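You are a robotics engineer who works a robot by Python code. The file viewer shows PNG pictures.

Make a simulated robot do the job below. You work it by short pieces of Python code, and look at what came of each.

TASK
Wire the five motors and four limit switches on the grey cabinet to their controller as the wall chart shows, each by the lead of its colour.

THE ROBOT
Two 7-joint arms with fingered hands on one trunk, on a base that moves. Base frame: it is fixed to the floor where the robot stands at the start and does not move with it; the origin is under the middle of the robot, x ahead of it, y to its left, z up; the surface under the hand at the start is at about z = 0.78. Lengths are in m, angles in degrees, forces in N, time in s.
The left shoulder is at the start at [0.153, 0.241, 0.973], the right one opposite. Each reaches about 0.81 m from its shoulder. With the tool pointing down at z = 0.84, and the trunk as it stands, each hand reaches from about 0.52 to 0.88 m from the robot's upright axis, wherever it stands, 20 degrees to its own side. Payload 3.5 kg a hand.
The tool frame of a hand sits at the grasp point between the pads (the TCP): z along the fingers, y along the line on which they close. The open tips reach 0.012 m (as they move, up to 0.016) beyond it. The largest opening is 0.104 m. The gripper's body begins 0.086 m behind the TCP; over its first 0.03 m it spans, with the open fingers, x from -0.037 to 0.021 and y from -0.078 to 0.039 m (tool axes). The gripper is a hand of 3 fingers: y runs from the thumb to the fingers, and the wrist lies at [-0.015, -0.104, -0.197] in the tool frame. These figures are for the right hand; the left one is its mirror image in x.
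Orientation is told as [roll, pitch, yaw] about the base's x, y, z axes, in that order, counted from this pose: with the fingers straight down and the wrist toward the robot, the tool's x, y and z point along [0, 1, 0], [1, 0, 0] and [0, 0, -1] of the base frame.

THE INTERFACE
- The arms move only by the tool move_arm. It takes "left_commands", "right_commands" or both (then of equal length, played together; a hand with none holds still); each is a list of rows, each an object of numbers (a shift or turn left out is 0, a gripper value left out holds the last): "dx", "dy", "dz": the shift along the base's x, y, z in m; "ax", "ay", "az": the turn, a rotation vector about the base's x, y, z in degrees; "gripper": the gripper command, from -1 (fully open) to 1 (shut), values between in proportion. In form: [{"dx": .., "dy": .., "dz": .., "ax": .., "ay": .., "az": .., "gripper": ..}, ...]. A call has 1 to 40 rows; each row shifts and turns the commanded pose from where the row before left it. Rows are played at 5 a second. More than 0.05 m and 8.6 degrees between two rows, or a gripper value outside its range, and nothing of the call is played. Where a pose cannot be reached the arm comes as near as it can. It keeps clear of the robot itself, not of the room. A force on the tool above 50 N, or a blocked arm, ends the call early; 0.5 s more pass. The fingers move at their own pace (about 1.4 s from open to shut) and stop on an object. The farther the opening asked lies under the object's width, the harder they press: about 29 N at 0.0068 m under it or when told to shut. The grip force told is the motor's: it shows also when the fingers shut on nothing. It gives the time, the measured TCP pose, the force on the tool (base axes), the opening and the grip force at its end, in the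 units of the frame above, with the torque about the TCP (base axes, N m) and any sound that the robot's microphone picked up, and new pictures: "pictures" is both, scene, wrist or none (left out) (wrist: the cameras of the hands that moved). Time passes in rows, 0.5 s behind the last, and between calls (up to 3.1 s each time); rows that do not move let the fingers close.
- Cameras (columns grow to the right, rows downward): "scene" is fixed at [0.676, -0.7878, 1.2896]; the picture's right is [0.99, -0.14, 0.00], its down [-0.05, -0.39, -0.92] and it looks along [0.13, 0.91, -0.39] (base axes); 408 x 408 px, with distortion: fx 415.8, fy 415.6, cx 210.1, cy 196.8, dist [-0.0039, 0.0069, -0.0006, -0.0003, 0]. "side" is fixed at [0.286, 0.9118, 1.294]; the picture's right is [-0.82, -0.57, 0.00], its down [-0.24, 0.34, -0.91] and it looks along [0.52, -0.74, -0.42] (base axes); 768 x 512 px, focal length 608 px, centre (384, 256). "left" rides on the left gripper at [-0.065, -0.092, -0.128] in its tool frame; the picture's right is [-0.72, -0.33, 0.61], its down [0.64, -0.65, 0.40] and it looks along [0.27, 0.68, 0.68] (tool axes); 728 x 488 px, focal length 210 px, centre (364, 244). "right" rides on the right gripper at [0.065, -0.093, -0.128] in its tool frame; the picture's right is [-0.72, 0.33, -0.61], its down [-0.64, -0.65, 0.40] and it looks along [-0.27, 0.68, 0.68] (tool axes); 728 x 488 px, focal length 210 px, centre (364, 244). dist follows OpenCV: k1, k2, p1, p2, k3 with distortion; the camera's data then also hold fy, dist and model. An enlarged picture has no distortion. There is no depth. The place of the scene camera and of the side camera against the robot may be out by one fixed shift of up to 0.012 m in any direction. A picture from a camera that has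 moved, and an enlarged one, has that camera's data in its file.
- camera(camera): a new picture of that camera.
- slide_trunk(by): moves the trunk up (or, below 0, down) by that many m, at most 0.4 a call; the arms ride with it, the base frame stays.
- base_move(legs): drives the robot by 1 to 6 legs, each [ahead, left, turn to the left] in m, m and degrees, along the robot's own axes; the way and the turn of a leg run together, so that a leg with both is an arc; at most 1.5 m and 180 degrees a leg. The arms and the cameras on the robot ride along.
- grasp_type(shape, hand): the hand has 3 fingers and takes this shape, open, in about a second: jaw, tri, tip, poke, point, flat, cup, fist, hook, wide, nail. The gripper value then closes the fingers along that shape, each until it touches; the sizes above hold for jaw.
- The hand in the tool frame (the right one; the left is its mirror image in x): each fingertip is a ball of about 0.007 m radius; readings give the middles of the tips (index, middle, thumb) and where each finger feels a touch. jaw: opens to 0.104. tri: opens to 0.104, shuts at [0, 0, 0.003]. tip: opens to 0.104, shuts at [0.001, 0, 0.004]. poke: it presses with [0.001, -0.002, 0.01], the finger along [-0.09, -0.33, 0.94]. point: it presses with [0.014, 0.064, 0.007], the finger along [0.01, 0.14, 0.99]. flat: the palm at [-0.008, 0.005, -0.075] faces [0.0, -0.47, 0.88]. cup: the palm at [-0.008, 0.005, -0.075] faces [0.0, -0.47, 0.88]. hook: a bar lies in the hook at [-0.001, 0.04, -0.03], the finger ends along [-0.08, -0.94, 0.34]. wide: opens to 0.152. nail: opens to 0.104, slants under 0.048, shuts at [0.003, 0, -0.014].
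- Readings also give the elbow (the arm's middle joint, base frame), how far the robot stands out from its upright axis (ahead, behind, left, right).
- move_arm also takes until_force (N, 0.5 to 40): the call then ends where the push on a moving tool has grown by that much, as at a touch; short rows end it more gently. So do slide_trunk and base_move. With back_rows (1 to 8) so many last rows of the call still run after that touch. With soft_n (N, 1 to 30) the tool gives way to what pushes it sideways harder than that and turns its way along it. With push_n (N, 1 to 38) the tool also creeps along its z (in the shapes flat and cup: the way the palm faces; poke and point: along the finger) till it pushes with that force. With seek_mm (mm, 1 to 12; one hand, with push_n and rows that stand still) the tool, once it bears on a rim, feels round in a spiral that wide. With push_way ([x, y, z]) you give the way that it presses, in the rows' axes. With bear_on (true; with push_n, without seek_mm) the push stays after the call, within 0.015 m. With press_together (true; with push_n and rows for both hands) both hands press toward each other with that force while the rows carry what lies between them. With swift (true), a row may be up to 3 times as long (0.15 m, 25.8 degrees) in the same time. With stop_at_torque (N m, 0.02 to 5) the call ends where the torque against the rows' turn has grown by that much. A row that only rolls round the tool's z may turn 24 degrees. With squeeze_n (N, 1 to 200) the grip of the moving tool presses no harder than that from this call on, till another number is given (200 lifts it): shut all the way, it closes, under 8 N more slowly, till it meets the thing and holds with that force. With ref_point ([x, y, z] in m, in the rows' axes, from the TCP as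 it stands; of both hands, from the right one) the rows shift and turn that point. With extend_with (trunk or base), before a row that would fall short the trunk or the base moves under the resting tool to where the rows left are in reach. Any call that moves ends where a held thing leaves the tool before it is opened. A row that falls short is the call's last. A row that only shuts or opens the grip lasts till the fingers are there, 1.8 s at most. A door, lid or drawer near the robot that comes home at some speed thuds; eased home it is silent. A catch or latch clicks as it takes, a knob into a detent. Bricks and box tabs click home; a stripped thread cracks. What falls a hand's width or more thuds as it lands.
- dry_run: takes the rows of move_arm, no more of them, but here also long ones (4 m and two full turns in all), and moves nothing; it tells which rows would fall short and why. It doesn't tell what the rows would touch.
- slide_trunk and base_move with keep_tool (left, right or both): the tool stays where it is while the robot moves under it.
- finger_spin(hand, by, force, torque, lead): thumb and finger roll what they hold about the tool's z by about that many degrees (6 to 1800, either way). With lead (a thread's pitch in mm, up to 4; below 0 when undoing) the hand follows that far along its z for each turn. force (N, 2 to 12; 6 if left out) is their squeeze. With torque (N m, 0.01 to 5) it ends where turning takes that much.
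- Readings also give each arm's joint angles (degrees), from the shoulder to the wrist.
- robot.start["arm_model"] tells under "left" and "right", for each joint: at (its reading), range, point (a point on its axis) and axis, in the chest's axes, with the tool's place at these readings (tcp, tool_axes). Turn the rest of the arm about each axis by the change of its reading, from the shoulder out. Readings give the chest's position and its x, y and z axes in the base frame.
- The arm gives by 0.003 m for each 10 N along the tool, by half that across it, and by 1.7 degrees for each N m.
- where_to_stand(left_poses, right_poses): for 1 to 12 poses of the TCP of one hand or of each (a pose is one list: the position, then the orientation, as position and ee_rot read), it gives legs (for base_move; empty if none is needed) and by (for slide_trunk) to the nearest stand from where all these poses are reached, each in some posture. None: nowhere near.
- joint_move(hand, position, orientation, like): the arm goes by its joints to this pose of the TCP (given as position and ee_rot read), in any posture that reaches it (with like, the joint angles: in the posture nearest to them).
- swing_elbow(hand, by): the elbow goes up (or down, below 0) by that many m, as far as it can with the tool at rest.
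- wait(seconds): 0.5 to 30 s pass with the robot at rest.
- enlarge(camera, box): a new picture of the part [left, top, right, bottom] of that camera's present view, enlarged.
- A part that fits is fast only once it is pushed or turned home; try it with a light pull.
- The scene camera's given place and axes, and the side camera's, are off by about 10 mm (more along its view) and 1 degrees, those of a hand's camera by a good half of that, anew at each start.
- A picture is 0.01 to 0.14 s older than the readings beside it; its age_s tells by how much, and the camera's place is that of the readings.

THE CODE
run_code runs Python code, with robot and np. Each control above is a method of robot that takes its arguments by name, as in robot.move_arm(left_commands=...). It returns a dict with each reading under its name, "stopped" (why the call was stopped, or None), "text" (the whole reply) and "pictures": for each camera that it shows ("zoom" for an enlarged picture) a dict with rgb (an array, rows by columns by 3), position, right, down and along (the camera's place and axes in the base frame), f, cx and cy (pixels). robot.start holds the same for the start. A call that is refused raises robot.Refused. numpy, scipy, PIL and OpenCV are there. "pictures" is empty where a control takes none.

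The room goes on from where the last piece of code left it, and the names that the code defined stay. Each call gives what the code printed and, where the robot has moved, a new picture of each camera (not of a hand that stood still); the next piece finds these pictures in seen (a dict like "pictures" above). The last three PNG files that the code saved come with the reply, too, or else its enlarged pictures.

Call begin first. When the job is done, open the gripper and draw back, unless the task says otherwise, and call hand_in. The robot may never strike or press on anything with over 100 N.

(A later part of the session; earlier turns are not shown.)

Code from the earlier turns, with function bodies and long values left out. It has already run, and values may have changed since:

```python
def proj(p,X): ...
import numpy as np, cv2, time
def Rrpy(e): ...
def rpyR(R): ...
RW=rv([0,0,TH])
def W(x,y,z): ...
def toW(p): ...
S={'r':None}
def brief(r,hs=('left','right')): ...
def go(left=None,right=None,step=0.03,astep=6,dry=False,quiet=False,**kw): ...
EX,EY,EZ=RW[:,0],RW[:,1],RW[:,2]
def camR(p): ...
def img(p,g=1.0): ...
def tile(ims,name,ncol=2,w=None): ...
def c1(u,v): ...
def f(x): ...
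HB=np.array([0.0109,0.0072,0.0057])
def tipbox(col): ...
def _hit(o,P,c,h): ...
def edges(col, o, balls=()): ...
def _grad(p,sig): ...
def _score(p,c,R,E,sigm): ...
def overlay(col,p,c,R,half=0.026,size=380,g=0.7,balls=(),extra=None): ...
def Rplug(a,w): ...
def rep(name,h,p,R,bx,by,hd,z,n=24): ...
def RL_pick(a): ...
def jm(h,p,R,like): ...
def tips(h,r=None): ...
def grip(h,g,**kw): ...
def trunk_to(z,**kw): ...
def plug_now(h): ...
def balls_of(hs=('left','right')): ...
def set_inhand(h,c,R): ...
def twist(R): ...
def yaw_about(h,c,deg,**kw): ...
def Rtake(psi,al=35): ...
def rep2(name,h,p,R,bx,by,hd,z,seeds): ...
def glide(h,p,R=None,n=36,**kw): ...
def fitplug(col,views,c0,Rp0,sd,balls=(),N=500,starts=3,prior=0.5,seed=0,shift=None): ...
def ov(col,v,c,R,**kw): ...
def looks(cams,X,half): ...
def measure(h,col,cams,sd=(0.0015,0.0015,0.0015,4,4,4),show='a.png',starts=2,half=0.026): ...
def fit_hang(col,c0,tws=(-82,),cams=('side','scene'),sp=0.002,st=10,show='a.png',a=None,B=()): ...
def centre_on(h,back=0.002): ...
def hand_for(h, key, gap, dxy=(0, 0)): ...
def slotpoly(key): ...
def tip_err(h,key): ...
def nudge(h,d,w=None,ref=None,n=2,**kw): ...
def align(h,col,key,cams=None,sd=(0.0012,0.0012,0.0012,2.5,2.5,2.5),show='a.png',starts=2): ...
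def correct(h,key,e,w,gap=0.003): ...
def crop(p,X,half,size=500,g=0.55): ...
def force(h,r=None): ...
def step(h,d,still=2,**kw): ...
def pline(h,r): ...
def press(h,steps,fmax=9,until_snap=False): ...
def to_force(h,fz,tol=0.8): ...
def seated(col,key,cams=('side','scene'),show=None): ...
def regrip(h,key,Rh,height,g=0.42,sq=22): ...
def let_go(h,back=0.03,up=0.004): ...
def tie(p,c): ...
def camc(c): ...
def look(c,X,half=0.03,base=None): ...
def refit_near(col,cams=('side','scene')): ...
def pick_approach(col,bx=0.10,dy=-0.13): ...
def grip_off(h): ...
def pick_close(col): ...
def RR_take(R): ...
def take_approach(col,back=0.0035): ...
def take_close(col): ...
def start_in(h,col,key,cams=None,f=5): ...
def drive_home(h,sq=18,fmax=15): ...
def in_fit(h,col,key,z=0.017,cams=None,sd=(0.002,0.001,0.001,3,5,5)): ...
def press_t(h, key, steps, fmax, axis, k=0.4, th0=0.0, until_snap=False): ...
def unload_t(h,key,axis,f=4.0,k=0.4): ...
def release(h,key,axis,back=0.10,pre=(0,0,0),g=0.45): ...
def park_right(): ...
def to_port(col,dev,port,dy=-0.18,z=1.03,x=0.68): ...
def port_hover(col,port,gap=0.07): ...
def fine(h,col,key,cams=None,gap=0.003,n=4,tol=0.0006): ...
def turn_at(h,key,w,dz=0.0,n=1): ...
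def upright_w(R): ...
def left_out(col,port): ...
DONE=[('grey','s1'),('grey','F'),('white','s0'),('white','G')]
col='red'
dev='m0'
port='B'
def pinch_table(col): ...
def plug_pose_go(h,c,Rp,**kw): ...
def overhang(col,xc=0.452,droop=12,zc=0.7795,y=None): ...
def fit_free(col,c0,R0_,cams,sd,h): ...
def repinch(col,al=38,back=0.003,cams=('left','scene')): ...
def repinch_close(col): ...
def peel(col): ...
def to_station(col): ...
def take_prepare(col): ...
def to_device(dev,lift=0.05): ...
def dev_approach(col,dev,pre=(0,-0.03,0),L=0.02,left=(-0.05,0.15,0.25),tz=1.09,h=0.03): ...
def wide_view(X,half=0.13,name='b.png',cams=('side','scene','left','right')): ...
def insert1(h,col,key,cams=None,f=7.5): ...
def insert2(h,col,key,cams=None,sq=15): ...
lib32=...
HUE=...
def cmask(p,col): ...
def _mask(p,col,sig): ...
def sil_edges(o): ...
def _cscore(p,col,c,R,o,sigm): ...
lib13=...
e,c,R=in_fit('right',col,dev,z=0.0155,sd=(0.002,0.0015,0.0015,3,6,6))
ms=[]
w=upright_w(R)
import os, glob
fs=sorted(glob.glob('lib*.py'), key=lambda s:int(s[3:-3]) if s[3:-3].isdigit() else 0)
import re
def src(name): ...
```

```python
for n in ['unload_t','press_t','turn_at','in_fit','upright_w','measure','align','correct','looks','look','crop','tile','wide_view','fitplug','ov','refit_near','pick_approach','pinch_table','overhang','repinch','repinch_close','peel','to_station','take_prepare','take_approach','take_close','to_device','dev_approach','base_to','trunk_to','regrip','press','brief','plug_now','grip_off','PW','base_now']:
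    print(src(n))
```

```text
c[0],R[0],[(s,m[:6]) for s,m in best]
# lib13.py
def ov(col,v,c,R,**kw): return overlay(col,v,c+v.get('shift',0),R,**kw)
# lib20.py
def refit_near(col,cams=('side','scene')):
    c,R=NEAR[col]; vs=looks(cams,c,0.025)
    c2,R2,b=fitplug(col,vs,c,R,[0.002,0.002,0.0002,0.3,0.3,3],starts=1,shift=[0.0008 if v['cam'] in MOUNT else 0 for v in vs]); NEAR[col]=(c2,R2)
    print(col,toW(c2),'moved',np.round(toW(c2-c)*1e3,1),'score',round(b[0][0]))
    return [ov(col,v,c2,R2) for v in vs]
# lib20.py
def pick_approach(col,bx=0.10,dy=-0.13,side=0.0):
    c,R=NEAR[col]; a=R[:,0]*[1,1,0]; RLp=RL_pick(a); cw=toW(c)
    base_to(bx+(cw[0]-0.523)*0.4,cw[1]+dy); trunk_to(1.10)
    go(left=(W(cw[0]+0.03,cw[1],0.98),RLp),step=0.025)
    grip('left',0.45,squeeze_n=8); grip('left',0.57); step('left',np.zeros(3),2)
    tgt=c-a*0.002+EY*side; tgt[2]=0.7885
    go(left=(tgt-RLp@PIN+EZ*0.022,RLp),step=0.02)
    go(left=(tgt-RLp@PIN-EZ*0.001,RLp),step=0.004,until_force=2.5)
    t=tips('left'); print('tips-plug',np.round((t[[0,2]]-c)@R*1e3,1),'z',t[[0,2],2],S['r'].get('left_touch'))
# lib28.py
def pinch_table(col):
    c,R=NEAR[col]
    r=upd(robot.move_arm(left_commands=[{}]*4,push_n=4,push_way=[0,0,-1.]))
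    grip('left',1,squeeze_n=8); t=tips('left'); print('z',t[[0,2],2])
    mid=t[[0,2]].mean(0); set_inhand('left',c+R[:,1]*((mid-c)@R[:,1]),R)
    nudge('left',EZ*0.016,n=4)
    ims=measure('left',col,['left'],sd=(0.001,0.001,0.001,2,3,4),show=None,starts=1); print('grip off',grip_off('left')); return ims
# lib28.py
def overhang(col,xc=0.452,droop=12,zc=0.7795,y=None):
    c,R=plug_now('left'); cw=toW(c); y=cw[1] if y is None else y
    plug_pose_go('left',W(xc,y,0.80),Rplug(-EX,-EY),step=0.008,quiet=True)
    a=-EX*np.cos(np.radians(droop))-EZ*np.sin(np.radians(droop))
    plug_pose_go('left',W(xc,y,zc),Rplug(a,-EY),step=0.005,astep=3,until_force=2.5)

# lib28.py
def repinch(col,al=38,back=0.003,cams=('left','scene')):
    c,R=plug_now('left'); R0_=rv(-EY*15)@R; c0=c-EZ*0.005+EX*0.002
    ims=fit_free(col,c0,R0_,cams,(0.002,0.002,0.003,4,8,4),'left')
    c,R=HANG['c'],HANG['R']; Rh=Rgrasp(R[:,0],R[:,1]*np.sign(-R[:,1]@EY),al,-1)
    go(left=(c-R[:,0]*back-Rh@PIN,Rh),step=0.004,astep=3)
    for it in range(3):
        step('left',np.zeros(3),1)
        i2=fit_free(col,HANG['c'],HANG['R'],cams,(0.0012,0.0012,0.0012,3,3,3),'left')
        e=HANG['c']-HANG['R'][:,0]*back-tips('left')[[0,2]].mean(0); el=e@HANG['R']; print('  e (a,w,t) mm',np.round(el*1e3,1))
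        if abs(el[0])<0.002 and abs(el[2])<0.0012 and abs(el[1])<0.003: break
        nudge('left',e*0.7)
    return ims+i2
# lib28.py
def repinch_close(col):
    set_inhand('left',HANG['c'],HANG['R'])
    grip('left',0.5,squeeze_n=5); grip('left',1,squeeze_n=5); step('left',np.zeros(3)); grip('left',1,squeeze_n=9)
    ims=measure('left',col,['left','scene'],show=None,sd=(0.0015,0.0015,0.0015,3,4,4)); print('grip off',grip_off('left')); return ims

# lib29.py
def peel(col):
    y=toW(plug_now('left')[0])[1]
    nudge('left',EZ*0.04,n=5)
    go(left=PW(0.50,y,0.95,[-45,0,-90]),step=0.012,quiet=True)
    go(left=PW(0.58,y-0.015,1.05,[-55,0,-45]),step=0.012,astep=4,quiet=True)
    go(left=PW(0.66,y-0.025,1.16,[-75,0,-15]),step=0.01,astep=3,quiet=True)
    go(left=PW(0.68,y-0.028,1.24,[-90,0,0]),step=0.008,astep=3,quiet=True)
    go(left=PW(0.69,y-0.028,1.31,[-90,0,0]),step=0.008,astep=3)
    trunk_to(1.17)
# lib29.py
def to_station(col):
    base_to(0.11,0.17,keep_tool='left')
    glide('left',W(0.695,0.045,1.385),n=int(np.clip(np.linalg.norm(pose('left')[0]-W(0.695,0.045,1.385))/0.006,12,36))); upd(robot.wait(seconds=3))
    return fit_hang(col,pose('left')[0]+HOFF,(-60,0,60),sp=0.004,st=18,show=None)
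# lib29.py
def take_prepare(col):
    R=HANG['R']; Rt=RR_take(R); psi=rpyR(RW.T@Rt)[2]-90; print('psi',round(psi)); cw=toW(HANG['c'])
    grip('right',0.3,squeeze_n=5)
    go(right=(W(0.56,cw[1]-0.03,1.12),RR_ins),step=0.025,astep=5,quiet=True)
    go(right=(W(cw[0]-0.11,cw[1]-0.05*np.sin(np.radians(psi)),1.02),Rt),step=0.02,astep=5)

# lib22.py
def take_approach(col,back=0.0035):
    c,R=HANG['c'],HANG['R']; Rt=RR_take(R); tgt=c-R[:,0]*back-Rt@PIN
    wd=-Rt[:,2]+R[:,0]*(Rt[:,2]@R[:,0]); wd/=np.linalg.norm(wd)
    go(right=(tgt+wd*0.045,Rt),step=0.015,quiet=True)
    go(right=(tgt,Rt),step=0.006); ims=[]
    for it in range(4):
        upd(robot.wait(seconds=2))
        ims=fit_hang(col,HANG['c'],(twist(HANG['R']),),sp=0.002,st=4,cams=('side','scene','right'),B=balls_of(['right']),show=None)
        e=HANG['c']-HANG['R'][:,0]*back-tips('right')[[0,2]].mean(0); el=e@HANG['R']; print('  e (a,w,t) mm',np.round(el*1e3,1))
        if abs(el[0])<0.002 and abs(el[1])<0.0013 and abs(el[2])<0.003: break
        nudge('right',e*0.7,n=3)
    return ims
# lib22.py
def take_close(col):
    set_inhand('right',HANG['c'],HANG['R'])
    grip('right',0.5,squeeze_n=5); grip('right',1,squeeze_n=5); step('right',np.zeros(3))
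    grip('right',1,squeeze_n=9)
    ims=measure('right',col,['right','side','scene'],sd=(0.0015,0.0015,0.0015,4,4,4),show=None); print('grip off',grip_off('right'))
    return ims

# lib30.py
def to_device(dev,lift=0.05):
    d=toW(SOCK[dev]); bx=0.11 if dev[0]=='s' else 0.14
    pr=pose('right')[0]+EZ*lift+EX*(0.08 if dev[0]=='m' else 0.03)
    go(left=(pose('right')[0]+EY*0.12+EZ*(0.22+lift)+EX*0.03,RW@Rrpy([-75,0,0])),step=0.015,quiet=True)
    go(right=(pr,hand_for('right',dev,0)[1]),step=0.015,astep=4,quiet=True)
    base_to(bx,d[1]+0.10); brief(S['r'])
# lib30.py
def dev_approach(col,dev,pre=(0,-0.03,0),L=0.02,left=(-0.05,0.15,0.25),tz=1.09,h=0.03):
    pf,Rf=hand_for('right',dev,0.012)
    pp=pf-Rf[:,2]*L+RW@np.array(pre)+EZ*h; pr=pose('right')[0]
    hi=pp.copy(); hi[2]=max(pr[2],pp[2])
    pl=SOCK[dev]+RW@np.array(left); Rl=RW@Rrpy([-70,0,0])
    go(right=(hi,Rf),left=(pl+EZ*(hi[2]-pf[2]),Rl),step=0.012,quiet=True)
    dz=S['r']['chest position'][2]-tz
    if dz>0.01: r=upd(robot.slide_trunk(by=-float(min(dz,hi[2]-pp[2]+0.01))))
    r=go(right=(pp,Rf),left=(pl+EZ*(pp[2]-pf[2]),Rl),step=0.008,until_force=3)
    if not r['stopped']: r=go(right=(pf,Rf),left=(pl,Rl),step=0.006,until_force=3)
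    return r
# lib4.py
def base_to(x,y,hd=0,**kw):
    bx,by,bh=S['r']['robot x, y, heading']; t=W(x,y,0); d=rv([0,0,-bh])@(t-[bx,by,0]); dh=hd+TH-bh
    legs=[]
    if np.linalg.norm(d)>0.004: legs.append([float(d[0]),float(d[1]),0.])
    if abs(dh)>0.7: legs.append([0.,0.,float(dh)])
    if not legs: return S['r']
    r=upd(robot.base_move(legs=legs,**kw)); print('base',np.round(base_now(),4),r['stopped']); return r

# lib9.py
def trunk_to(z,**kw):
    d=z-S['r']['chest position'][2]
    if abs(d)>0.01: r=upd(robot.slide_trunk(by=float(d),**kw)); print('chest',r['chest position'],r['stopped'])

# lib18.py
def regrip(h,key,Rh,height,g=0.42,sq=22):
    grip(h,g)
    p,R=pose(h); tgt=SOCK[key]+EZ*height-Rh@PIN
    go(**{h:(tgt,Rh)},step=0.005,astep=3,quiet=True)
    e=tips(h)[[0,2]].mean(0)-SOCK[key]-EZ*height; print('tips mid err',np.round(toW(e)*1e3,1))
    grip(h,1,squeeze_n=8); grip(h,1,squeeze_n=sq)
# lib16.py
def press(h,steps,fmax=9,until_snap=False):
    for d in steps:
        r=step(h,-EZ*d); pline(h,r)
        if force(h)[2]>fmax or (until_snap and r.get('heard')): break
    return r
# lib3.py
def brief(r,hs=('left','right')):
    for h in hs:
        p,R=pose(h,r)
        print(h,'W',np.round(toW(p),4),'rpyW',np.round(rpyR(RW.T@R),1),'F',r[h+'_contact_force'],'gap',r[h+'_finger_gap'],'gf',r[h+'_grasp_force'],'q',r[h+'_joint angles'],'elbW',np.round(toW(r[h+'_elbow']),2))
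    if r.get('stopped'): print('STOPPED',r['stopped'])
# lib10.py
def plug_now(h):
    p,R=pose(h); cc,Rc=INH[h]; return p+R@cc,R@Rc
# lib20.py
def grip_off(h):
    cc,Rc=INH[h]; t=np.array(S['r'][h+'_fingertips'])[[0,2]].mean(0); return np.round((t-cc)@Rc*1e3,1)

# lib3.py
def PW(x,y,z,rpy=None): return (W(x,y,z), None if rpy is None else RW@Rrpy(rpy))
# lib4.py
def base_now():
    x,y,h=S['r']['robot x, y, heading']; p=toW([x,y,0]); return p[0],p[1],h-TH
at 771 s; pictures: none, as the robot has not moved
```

```python
for n in ['unload_t','press_t','turn_at','in_fit','upright_w','measure','align','correct','looks','look','crop','tile','wide_view','fitplug','cmask']:
    print(src(n))
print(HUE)
```

```text
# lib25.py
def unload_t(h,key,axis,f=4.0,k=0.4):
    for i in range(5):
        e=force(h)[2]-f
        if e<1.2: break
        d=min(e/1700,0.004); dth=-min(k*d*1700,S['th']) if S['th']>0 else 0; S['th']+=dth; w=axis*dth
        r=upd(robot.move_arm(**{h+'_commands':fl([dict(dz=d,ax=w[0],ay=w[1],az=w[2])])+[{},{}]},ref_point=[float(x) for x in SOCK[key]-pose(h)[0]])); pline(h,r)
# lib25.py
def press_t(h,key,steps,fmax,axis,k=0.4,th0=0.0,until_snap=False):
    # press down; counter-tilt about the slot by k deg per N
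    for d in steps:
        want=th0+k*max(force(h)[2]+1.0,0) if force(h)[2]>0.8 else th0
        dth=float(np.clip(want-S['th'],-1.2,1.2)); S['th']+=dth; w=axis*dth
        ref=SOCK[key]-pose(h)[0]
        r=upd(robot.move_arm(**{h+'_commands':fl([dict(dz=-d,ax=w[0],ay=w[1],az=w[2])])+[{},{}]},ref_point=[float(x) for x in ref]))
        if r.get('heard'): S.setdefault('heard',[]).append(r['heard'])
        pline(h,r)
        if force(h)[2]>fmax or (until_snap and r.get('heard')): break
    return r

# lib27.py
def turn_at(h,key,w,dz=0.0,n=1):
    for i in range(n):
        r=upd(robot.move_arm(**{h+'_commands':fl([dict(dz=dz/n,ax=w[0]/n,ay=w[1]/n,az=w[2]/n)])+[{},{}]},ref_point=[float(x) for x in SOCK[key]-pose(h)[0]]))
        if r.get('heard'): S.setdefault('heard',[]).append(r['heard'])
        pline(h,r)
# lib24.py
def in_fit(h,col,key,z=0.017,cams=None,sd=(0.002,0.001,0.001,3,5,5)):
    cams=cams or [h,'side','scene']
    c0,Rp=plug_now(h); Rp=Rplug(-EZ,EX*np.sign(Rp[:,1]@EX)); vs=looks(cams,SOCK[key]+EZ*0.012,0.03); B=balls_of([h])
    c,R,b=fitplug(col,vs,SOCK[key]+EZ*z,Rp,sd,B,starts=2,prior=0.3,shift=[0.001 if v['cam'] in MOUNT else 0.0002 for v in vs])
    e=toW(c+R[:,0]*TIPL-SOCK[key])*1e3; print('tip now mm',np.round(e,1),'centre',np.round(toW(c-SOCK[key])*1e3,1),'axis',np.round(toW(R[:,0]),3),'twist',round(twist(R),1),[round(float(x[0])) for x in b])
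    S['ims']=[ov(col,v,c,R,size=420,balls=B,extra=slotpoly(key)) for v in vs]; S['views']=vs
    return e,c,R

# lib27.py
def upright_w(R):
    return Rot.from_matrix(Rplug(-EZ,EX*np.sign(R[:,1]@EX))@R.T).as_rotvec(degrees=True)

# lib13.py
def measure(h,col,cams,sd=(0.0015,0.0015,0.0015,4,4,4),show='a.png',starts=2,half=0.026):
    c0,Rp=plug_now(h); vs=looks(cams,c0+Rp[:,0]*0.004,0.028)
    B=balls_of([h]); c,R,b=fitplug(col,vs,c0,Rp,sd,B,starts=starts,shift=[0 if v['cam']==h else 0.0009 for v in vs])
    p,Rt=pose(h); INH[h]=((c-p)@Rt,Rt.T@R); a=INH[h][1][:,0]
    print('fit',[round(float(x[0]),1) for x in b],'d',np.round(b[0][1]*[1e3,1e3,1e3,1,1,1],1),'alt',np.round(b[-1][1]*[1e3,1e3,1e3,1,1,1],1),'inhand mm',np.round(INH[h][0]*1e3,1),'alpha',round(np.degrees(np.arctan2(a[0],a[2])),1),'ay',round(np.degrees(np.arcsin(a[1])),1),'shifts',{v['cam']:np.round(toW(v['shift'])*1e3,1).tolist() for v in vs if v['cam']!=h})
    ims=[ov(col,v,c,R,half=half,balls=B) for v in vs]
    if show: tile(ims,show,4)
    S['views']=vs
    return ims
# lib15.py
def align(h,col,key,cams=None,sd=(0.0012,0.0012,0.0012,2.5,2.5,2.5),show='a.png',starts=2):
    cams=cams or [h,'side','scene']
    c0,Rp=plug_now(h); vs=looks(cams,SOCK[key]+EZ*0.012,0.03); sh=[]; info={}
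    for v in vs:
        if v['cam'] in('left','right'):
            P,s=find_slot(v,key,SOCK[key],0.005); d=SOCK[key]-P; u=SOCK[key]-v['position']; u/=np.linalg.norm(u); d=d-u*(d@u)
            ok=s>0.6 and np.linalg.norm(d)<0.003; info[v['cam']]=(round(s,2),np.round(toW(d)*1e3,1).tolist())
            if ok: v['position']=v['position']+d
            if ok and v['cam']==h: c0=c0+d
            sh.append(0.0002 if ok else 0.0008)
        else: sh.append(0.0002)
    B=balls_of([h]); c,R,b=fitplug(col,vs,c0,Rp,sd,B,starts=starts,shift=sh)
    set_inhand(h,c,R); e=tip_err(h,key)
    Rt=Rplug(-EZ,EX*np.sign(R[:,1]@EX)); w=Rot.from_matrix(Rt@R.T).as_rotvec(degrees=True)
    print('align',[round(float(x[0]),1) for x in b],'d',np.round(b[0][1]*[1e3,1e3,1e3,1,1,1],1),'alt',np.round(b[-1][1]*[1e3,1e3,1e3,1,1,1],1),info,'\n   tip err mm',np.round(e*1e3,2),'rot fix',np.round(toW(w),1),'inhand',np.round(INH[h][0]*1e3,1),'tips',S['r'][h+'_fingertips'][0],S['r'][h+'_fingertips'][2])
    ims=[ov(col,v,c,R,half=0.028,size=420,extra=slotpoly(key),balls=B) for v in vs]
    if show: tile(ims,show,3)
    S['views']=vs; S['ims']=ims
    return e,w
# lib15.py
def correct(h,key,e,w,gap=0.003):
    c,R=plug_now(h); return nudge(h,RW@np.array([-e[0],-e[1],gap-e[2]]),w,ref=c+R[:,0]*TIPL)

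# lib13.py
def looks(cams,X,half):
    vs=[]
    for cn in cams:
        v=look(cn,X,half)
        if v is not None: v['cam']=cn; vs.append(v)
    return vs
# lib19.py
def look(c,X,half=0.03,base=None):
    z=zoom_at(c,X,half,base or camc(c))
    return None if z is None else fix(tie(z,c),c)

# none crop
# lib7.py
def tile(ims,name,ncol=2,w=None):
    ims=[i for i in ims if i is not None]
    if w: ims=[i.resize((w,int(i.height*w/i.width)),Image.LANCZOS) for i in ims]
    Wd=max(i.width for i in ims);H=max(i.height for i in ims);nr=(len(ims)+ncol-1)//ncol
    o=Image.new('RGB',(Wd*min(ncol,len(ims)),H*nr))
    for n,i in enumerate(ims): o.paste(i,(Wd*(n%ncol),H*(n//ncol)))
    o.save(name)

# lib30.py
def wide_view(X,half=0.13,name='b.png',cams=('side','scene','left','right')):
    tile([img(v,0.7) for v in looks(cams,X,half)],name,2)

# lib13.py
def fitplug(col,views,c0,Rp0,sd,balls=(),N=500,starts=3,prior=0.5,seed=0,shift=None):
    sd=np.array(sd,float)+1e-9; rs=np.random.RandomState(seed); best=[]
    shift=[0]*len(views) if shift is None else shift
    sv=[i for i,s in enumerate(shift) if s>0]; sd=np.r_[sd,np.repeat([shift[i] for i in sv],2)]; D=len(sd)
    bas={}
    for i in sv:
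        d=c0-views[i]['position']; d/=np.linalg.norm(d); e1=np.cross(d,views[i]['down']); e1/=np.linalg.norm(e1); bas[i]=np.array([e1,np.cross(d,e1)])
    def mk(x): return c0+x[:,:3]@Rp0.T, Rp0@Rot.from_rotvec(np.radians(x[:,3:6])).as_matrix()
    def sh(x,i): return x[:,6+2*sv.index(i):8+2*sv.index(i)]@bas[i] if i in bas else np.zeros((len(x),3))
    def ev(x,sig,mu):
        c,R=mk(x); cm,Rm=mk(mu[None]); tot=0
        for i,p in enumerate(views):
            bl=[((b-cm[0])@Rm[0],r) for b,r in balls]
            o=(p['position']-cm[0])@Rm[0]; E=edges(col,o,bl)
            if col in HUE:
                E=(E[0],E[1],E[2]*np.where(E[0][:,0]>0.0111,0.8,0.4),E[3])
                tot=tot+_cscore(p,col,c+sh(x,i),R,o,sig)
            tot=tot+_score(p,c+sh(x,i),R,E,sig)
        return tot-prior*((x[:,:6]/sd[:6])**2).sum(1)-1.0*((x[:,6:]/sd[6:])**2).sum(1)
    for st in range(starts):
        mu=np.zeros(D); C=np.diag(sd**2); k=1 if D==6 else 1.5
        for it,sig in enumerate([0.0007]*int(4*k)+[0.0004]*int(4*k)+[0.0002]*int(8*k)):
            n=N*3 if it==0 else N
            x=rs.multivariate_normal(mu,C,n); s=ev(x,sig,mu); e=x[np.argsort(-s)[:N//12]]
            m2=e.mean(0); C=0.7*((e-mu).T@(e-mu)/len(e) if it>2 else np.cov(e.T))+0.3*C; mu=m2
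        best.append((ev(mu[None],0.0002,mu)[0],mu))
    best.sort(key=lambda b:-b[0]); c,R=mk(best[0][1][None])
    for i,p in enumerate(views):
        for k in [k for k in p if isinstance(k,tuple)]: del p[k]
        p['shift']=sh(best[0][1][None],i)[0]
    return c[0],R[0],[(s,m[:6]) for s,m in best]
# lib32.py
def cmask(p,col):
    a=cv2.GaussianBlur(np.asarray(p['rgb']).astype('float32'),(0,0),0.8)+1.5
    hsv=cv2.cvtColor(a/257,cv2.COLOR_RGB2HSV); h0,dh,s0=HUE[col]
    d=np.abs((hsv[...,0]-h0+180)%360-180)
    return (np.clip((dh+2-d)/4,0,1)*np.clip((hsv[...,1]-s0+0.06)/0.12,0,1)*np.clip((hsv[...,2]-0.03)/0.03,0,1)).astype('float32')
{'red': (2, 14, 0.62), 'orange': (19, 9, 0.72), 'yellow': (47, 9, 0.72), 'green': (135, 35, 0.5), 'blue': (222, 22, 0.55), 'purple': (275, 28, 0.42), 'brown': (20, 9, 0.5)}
at 771 s; pictures: none, as the robot has not moved
```

```python
release('right',dev,EX,back=0.04,pre=(0,-0.03,0.06))
r=nudge('right',EZ*0.06,n=8,until_force=2.5); brief(r)
ims=seated(col,dev); tile(ims,'a.png',2)
wide_view(W(0.76,-0.06,0.93),0.2,cams=('side','scene'))
```

```text
z 0.834 F [-0.3  0.1  9.2] gf 15.3 gap 0.0066  
  z 0.8347 F [-0.1 -0.2  4.1] gf 15.1 gap 0.0067  
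right tips [[0.0002, 0.0203, 0.0034], [-0.0083, -0.0037, -0.0498], [0.0, -0.0225, 0.0022]] gap 0.0274 gf 0.0 F [-0.3, 0.2, -0.3] {'left_touch': [[-0.0011, 0.0056, 0.0034], None, [-0.0018, -0.0082, 0.0037]]}
right W [ 0.825  -0.0443  0.9291] rpyW [-32.9  -3.3  86.8] F [-0.4, -1.1, -1.0] gap 0.0275 gf 0.0 q [76.4, 28.3, -39.7, 81.7, 71.8, -70.2, -61.6] elbW [ 0.5  -0.27  0.98]
left W [0.7925 0.1378 1.0971] rpyW [-69.9  -0.2  -0.1] F [-0.1, 0.3, -1.0] gap 0.0101 gf 9.4 q [127.1, 40.5, -111.7, 91.3, 135.1, -11.0, 48.6] elbW [0.48 0.51 1.17]
right W [ 0.8257 -0.0427  0.9896] rpyW [-32.7  -3.3  86.8] F [0.6, -0.1, -0.5] gap 0.0275 gf 0.0 q [83.9, 26.8, -38.7, 79.5, 73.4, -76.0, -59.2] elbW [ 0.52 -0.27  1.01]
seat red m0 centre-socket mm [ 0.2   0.18 11.23] proud 0.33 rot [ 2.6 -1.8  0.6] score 156
at 782 s; pictures: scene, right, side, a.png, b.png
```

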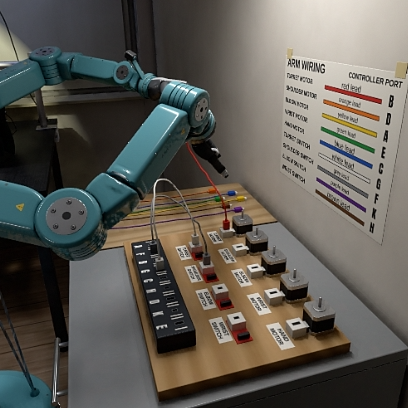

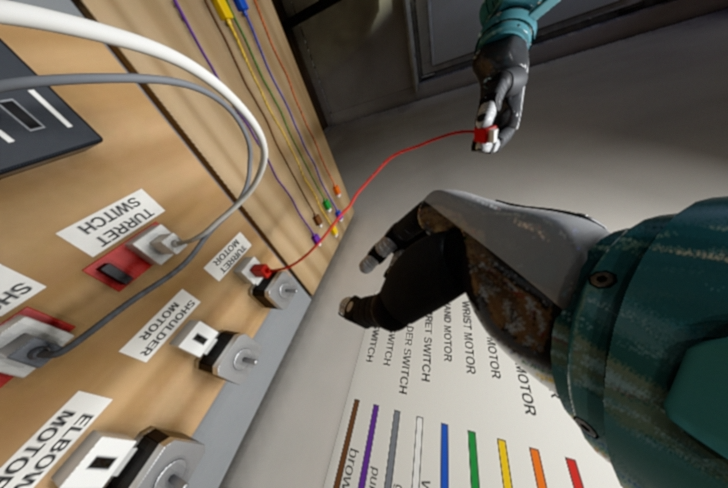

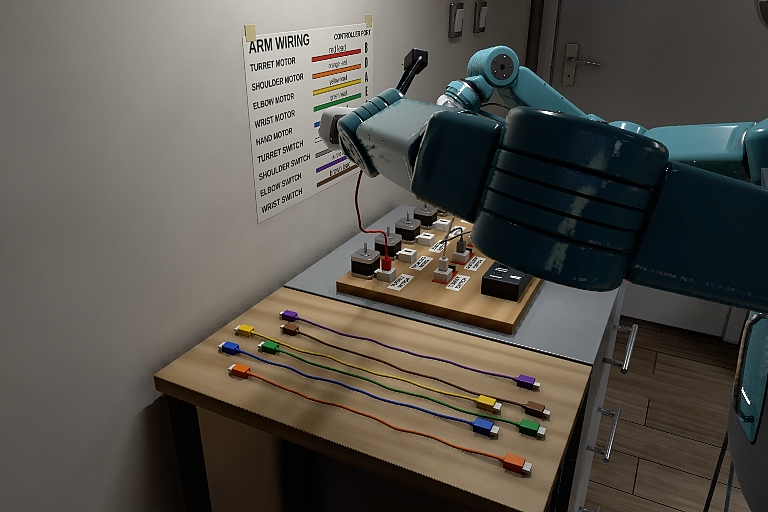

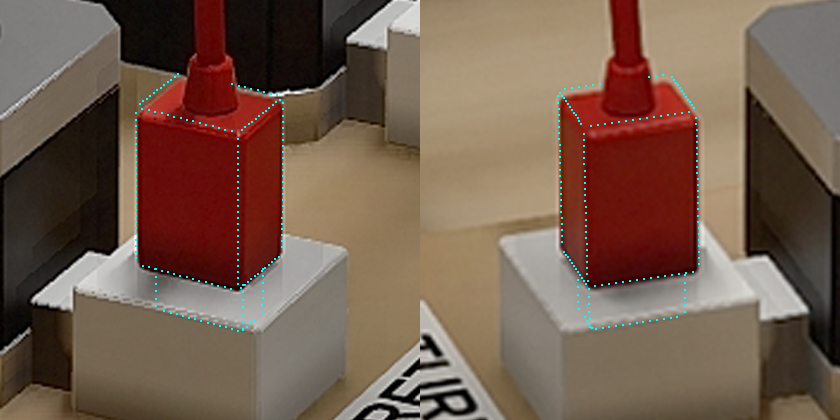

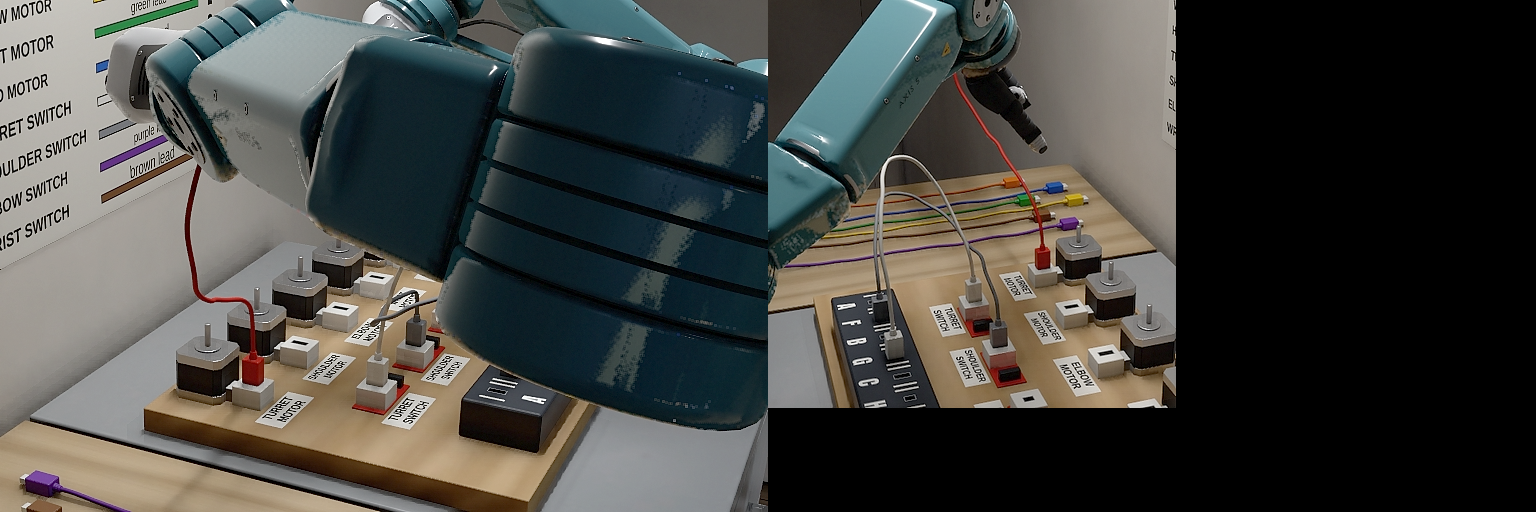

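```python
DONE.append(('red','m0'))
park_right()
to_port(col,dev,port,z=1.07)
pf,Rf=hand_for('left',port,0.07); print(toW(pf),rpyR(RW.T@Rf))
wide_view(W(0.72,-0.08,0.96),0.2,cams=('side','scene'))
```

```text
right W [ 0.536  -0.2401  1.2093] rpyW [-35.1   0.3  89.8] F [0.6, 0.2, 0.8] gap 0.0275 gf 0.0 q [110.3, 68.4, -24.8, 104.2, 120.8, -106.3, -44.6] elbW [ 0.37 -0.42  1.12]
base [ 0.1123 -0.0138  0.1   ] None
base [ 0.1102 -0.3111  0.9   ] None
left W [ 0.7055 -0.0938  1.0519] rpyW [ 9.9 -0.2  0.2] F [-0.2, -0.1, -0.6] gap 0.0112 gf 9.1 q [149.5, 34.5, -121.8, 98.5, 89.2, -68.9, 56.5] elbW [0.41 0.09 1.26]
[ 0.6596 -0.1258  0.9295] [43.3975 -4.0108 -1.0059]
at 808 s; pictures: scene, right, left, side, b.png
```

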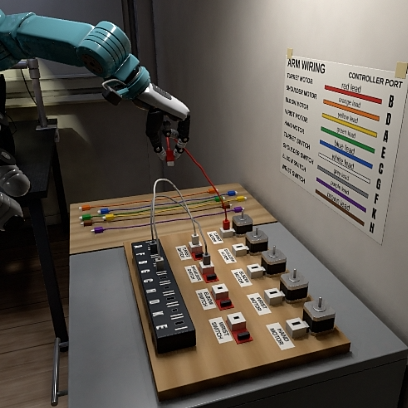

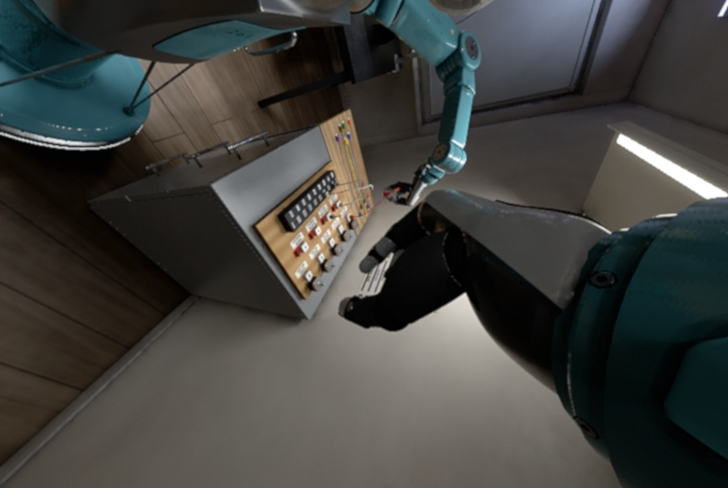

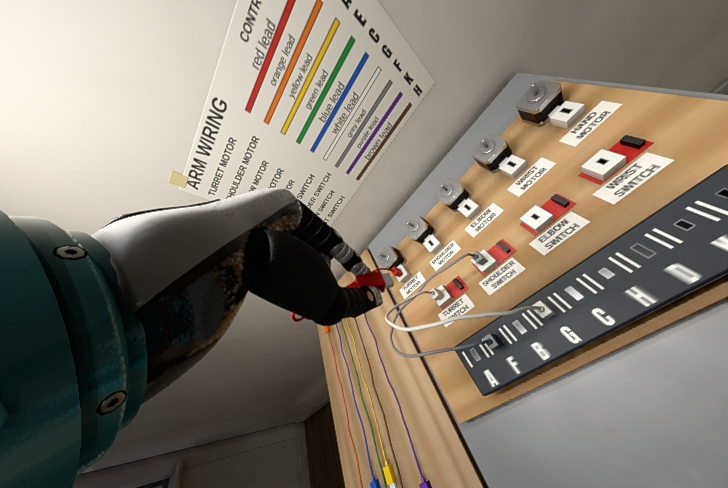

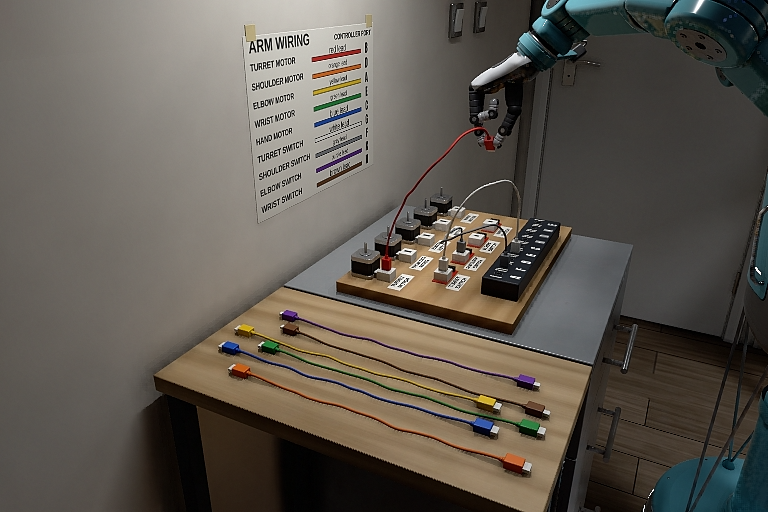

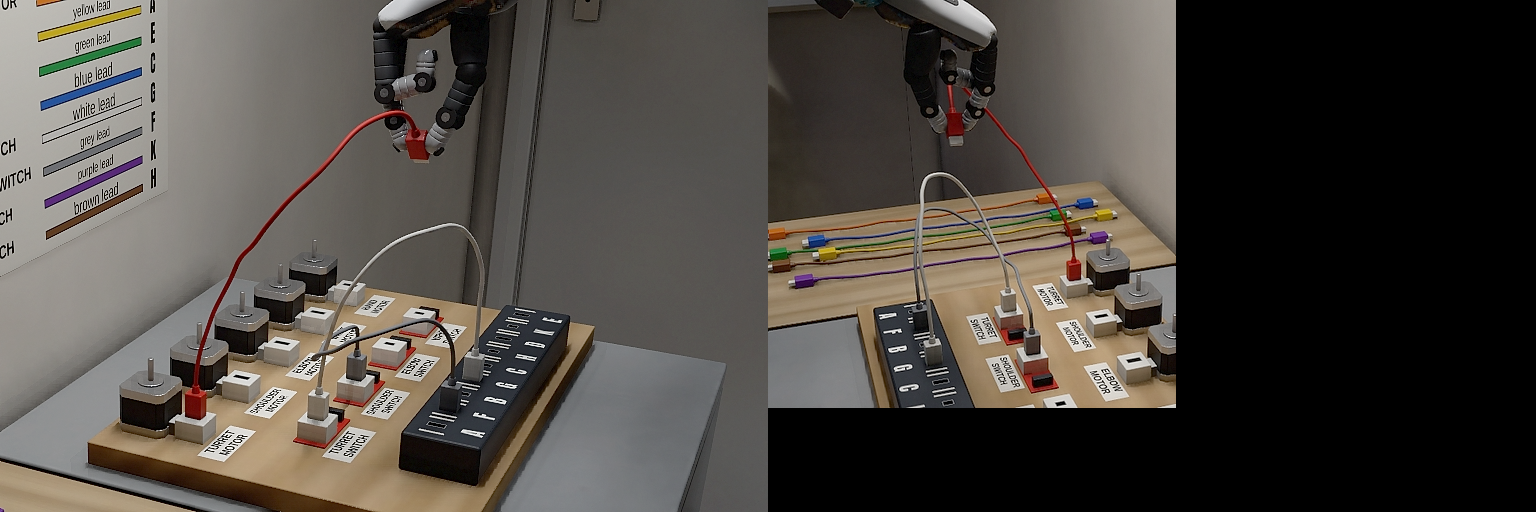

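```python
pf,Rf=hand_for('left',port,0.07)
go(left=(W(0.655,-0.115,1.025),RW@Rrpy([30,-3,0])),step=0.008,astep=3,until_force=3)
go(left=(W(0.638,-0.118,0.97),Rf),step=0.008,astep=3,until_force=3)
go(left=(pf-EX*0.018,Rf),step=0.008,astep=3,until_force=3)
wide_view(W(0.70,-0.12,0.92),0.13,cams=('side','scene','left'))
```

```text
left W [ 0.6565 -0.1151  1.0229] rpyW [30.3 -3.  -0.3] F [-0.5, 1.0, -0.1] gap 0.0112 gf 9.0 q [148.2, 25.2, -120.0, 112.4, 77.7, -85.4, 70.0] elbW [0.42 0.04 1.27]
left W [ 0.6375 -0.1181  0.9707] rpyW [43.2 -3.8 -0.7] F [0.2, -0.3, 0.5] gap 0.0112 gf 9.0 q [142.8, 14.8, -125.0, 116.5, 72.1, -92.9, 79.3] elbW [ 0.45 -0.01  1.26]
left W [ 0.642  -0.1275  0.9285] rpyW [43.6 -3.9 -1.2] F [0.6, 0.0, 0.7] gap 0.0112 gf 9.1 q [135.1, 12.8, -125.2, 114.9, 66.5, -94.9, 82.8] elbW [ 0.48 -0.02  1.23]
at 816 s; pictures: scene, left, side, b.png
```

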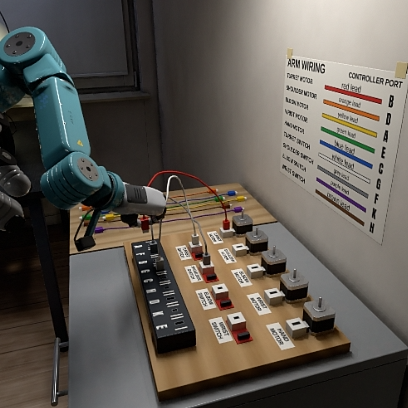

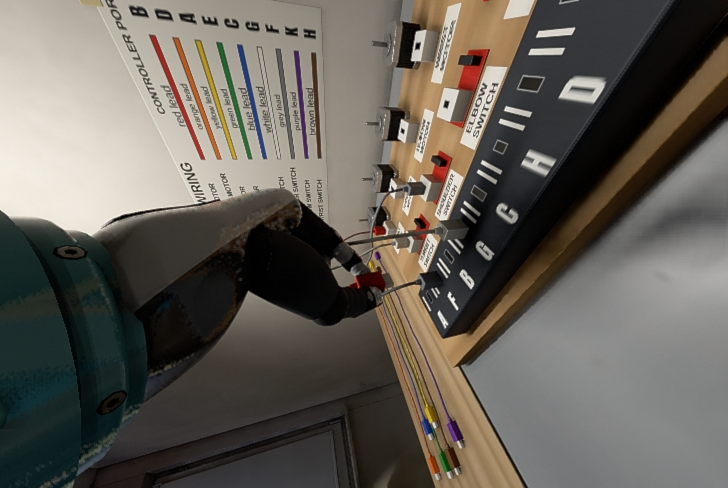

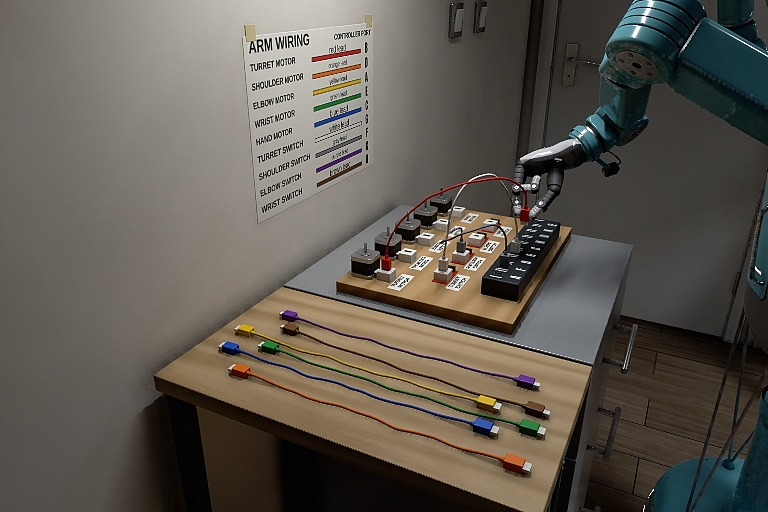

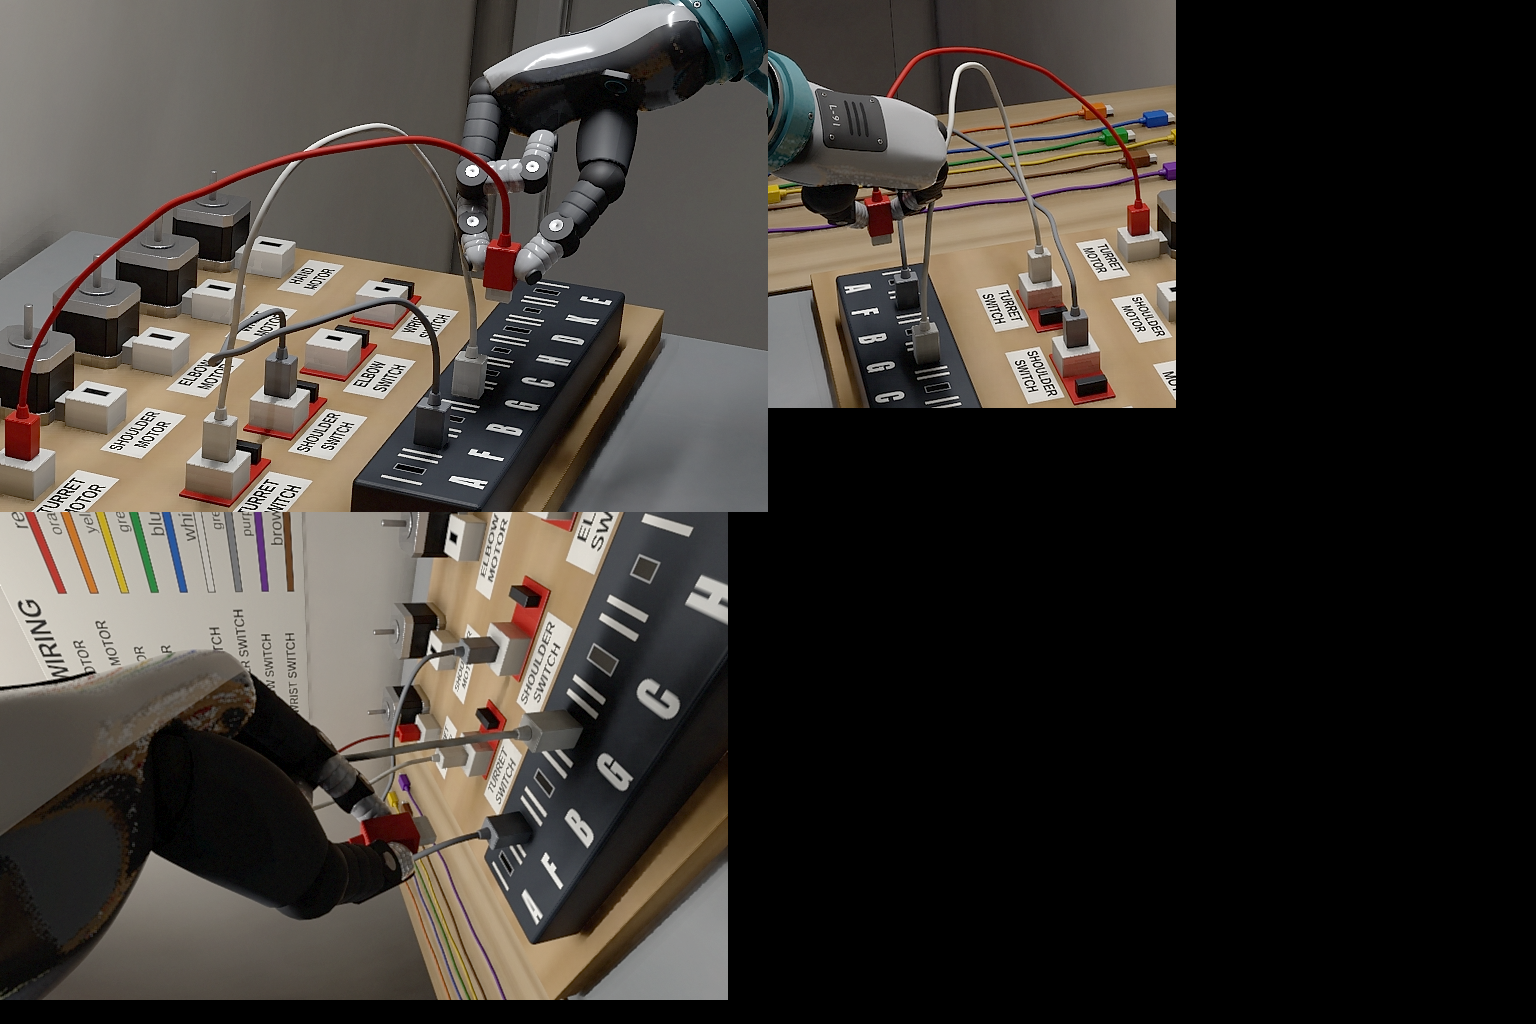

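```python
ims=measure('left',col,['left','side','scene'],sd=(0.0012,0.001,0.0012,3,4,3),show='a.png'); print('grip off',grip_off('left'))
pf,Rf=hand_for('left',port,0.03)
go(left=(pf-EX*0.008,Rf),step=0.005,astep=3,until_force=2.5)
r=step('left',np.zeros(3),3); print(r['left_contact_force'])
wide_view(W(0.67,-0.13,0.89),0.07,cams=('side','scene','left'))
```

```text
fit [210.2, 210.1] d [ 1.2 -0.1 -0.5 -0.8 -2.4  1.2] alt [ 1.2 -0.1 -0.5 -0.7 -2.2  1.1] inhand mm [-1.3 -1.   5.4] alpha -45.8 ay -2.7 shifts {'side': [-0.5, -0.1, 0.1], 'scene': [-0.5, 0.2, 0.4]}
grip off [-1.7 -2.   1.6]
left W [ 0.6521 -0.124   0.8915] rpyW [45.4 -3.  -1.8] F [-0.8, -0.5, 0.5] gap 0.0112 gf 8.6 q [127.7, 12.1, -125.7, 111.7, 61.0, -96.5, 82.1] elbW [ 0.49 -0.02  1.19]
[1.0, 0.2, 0.4]
at 818 s; pictures: scene, left, side, a.png, b.png
```

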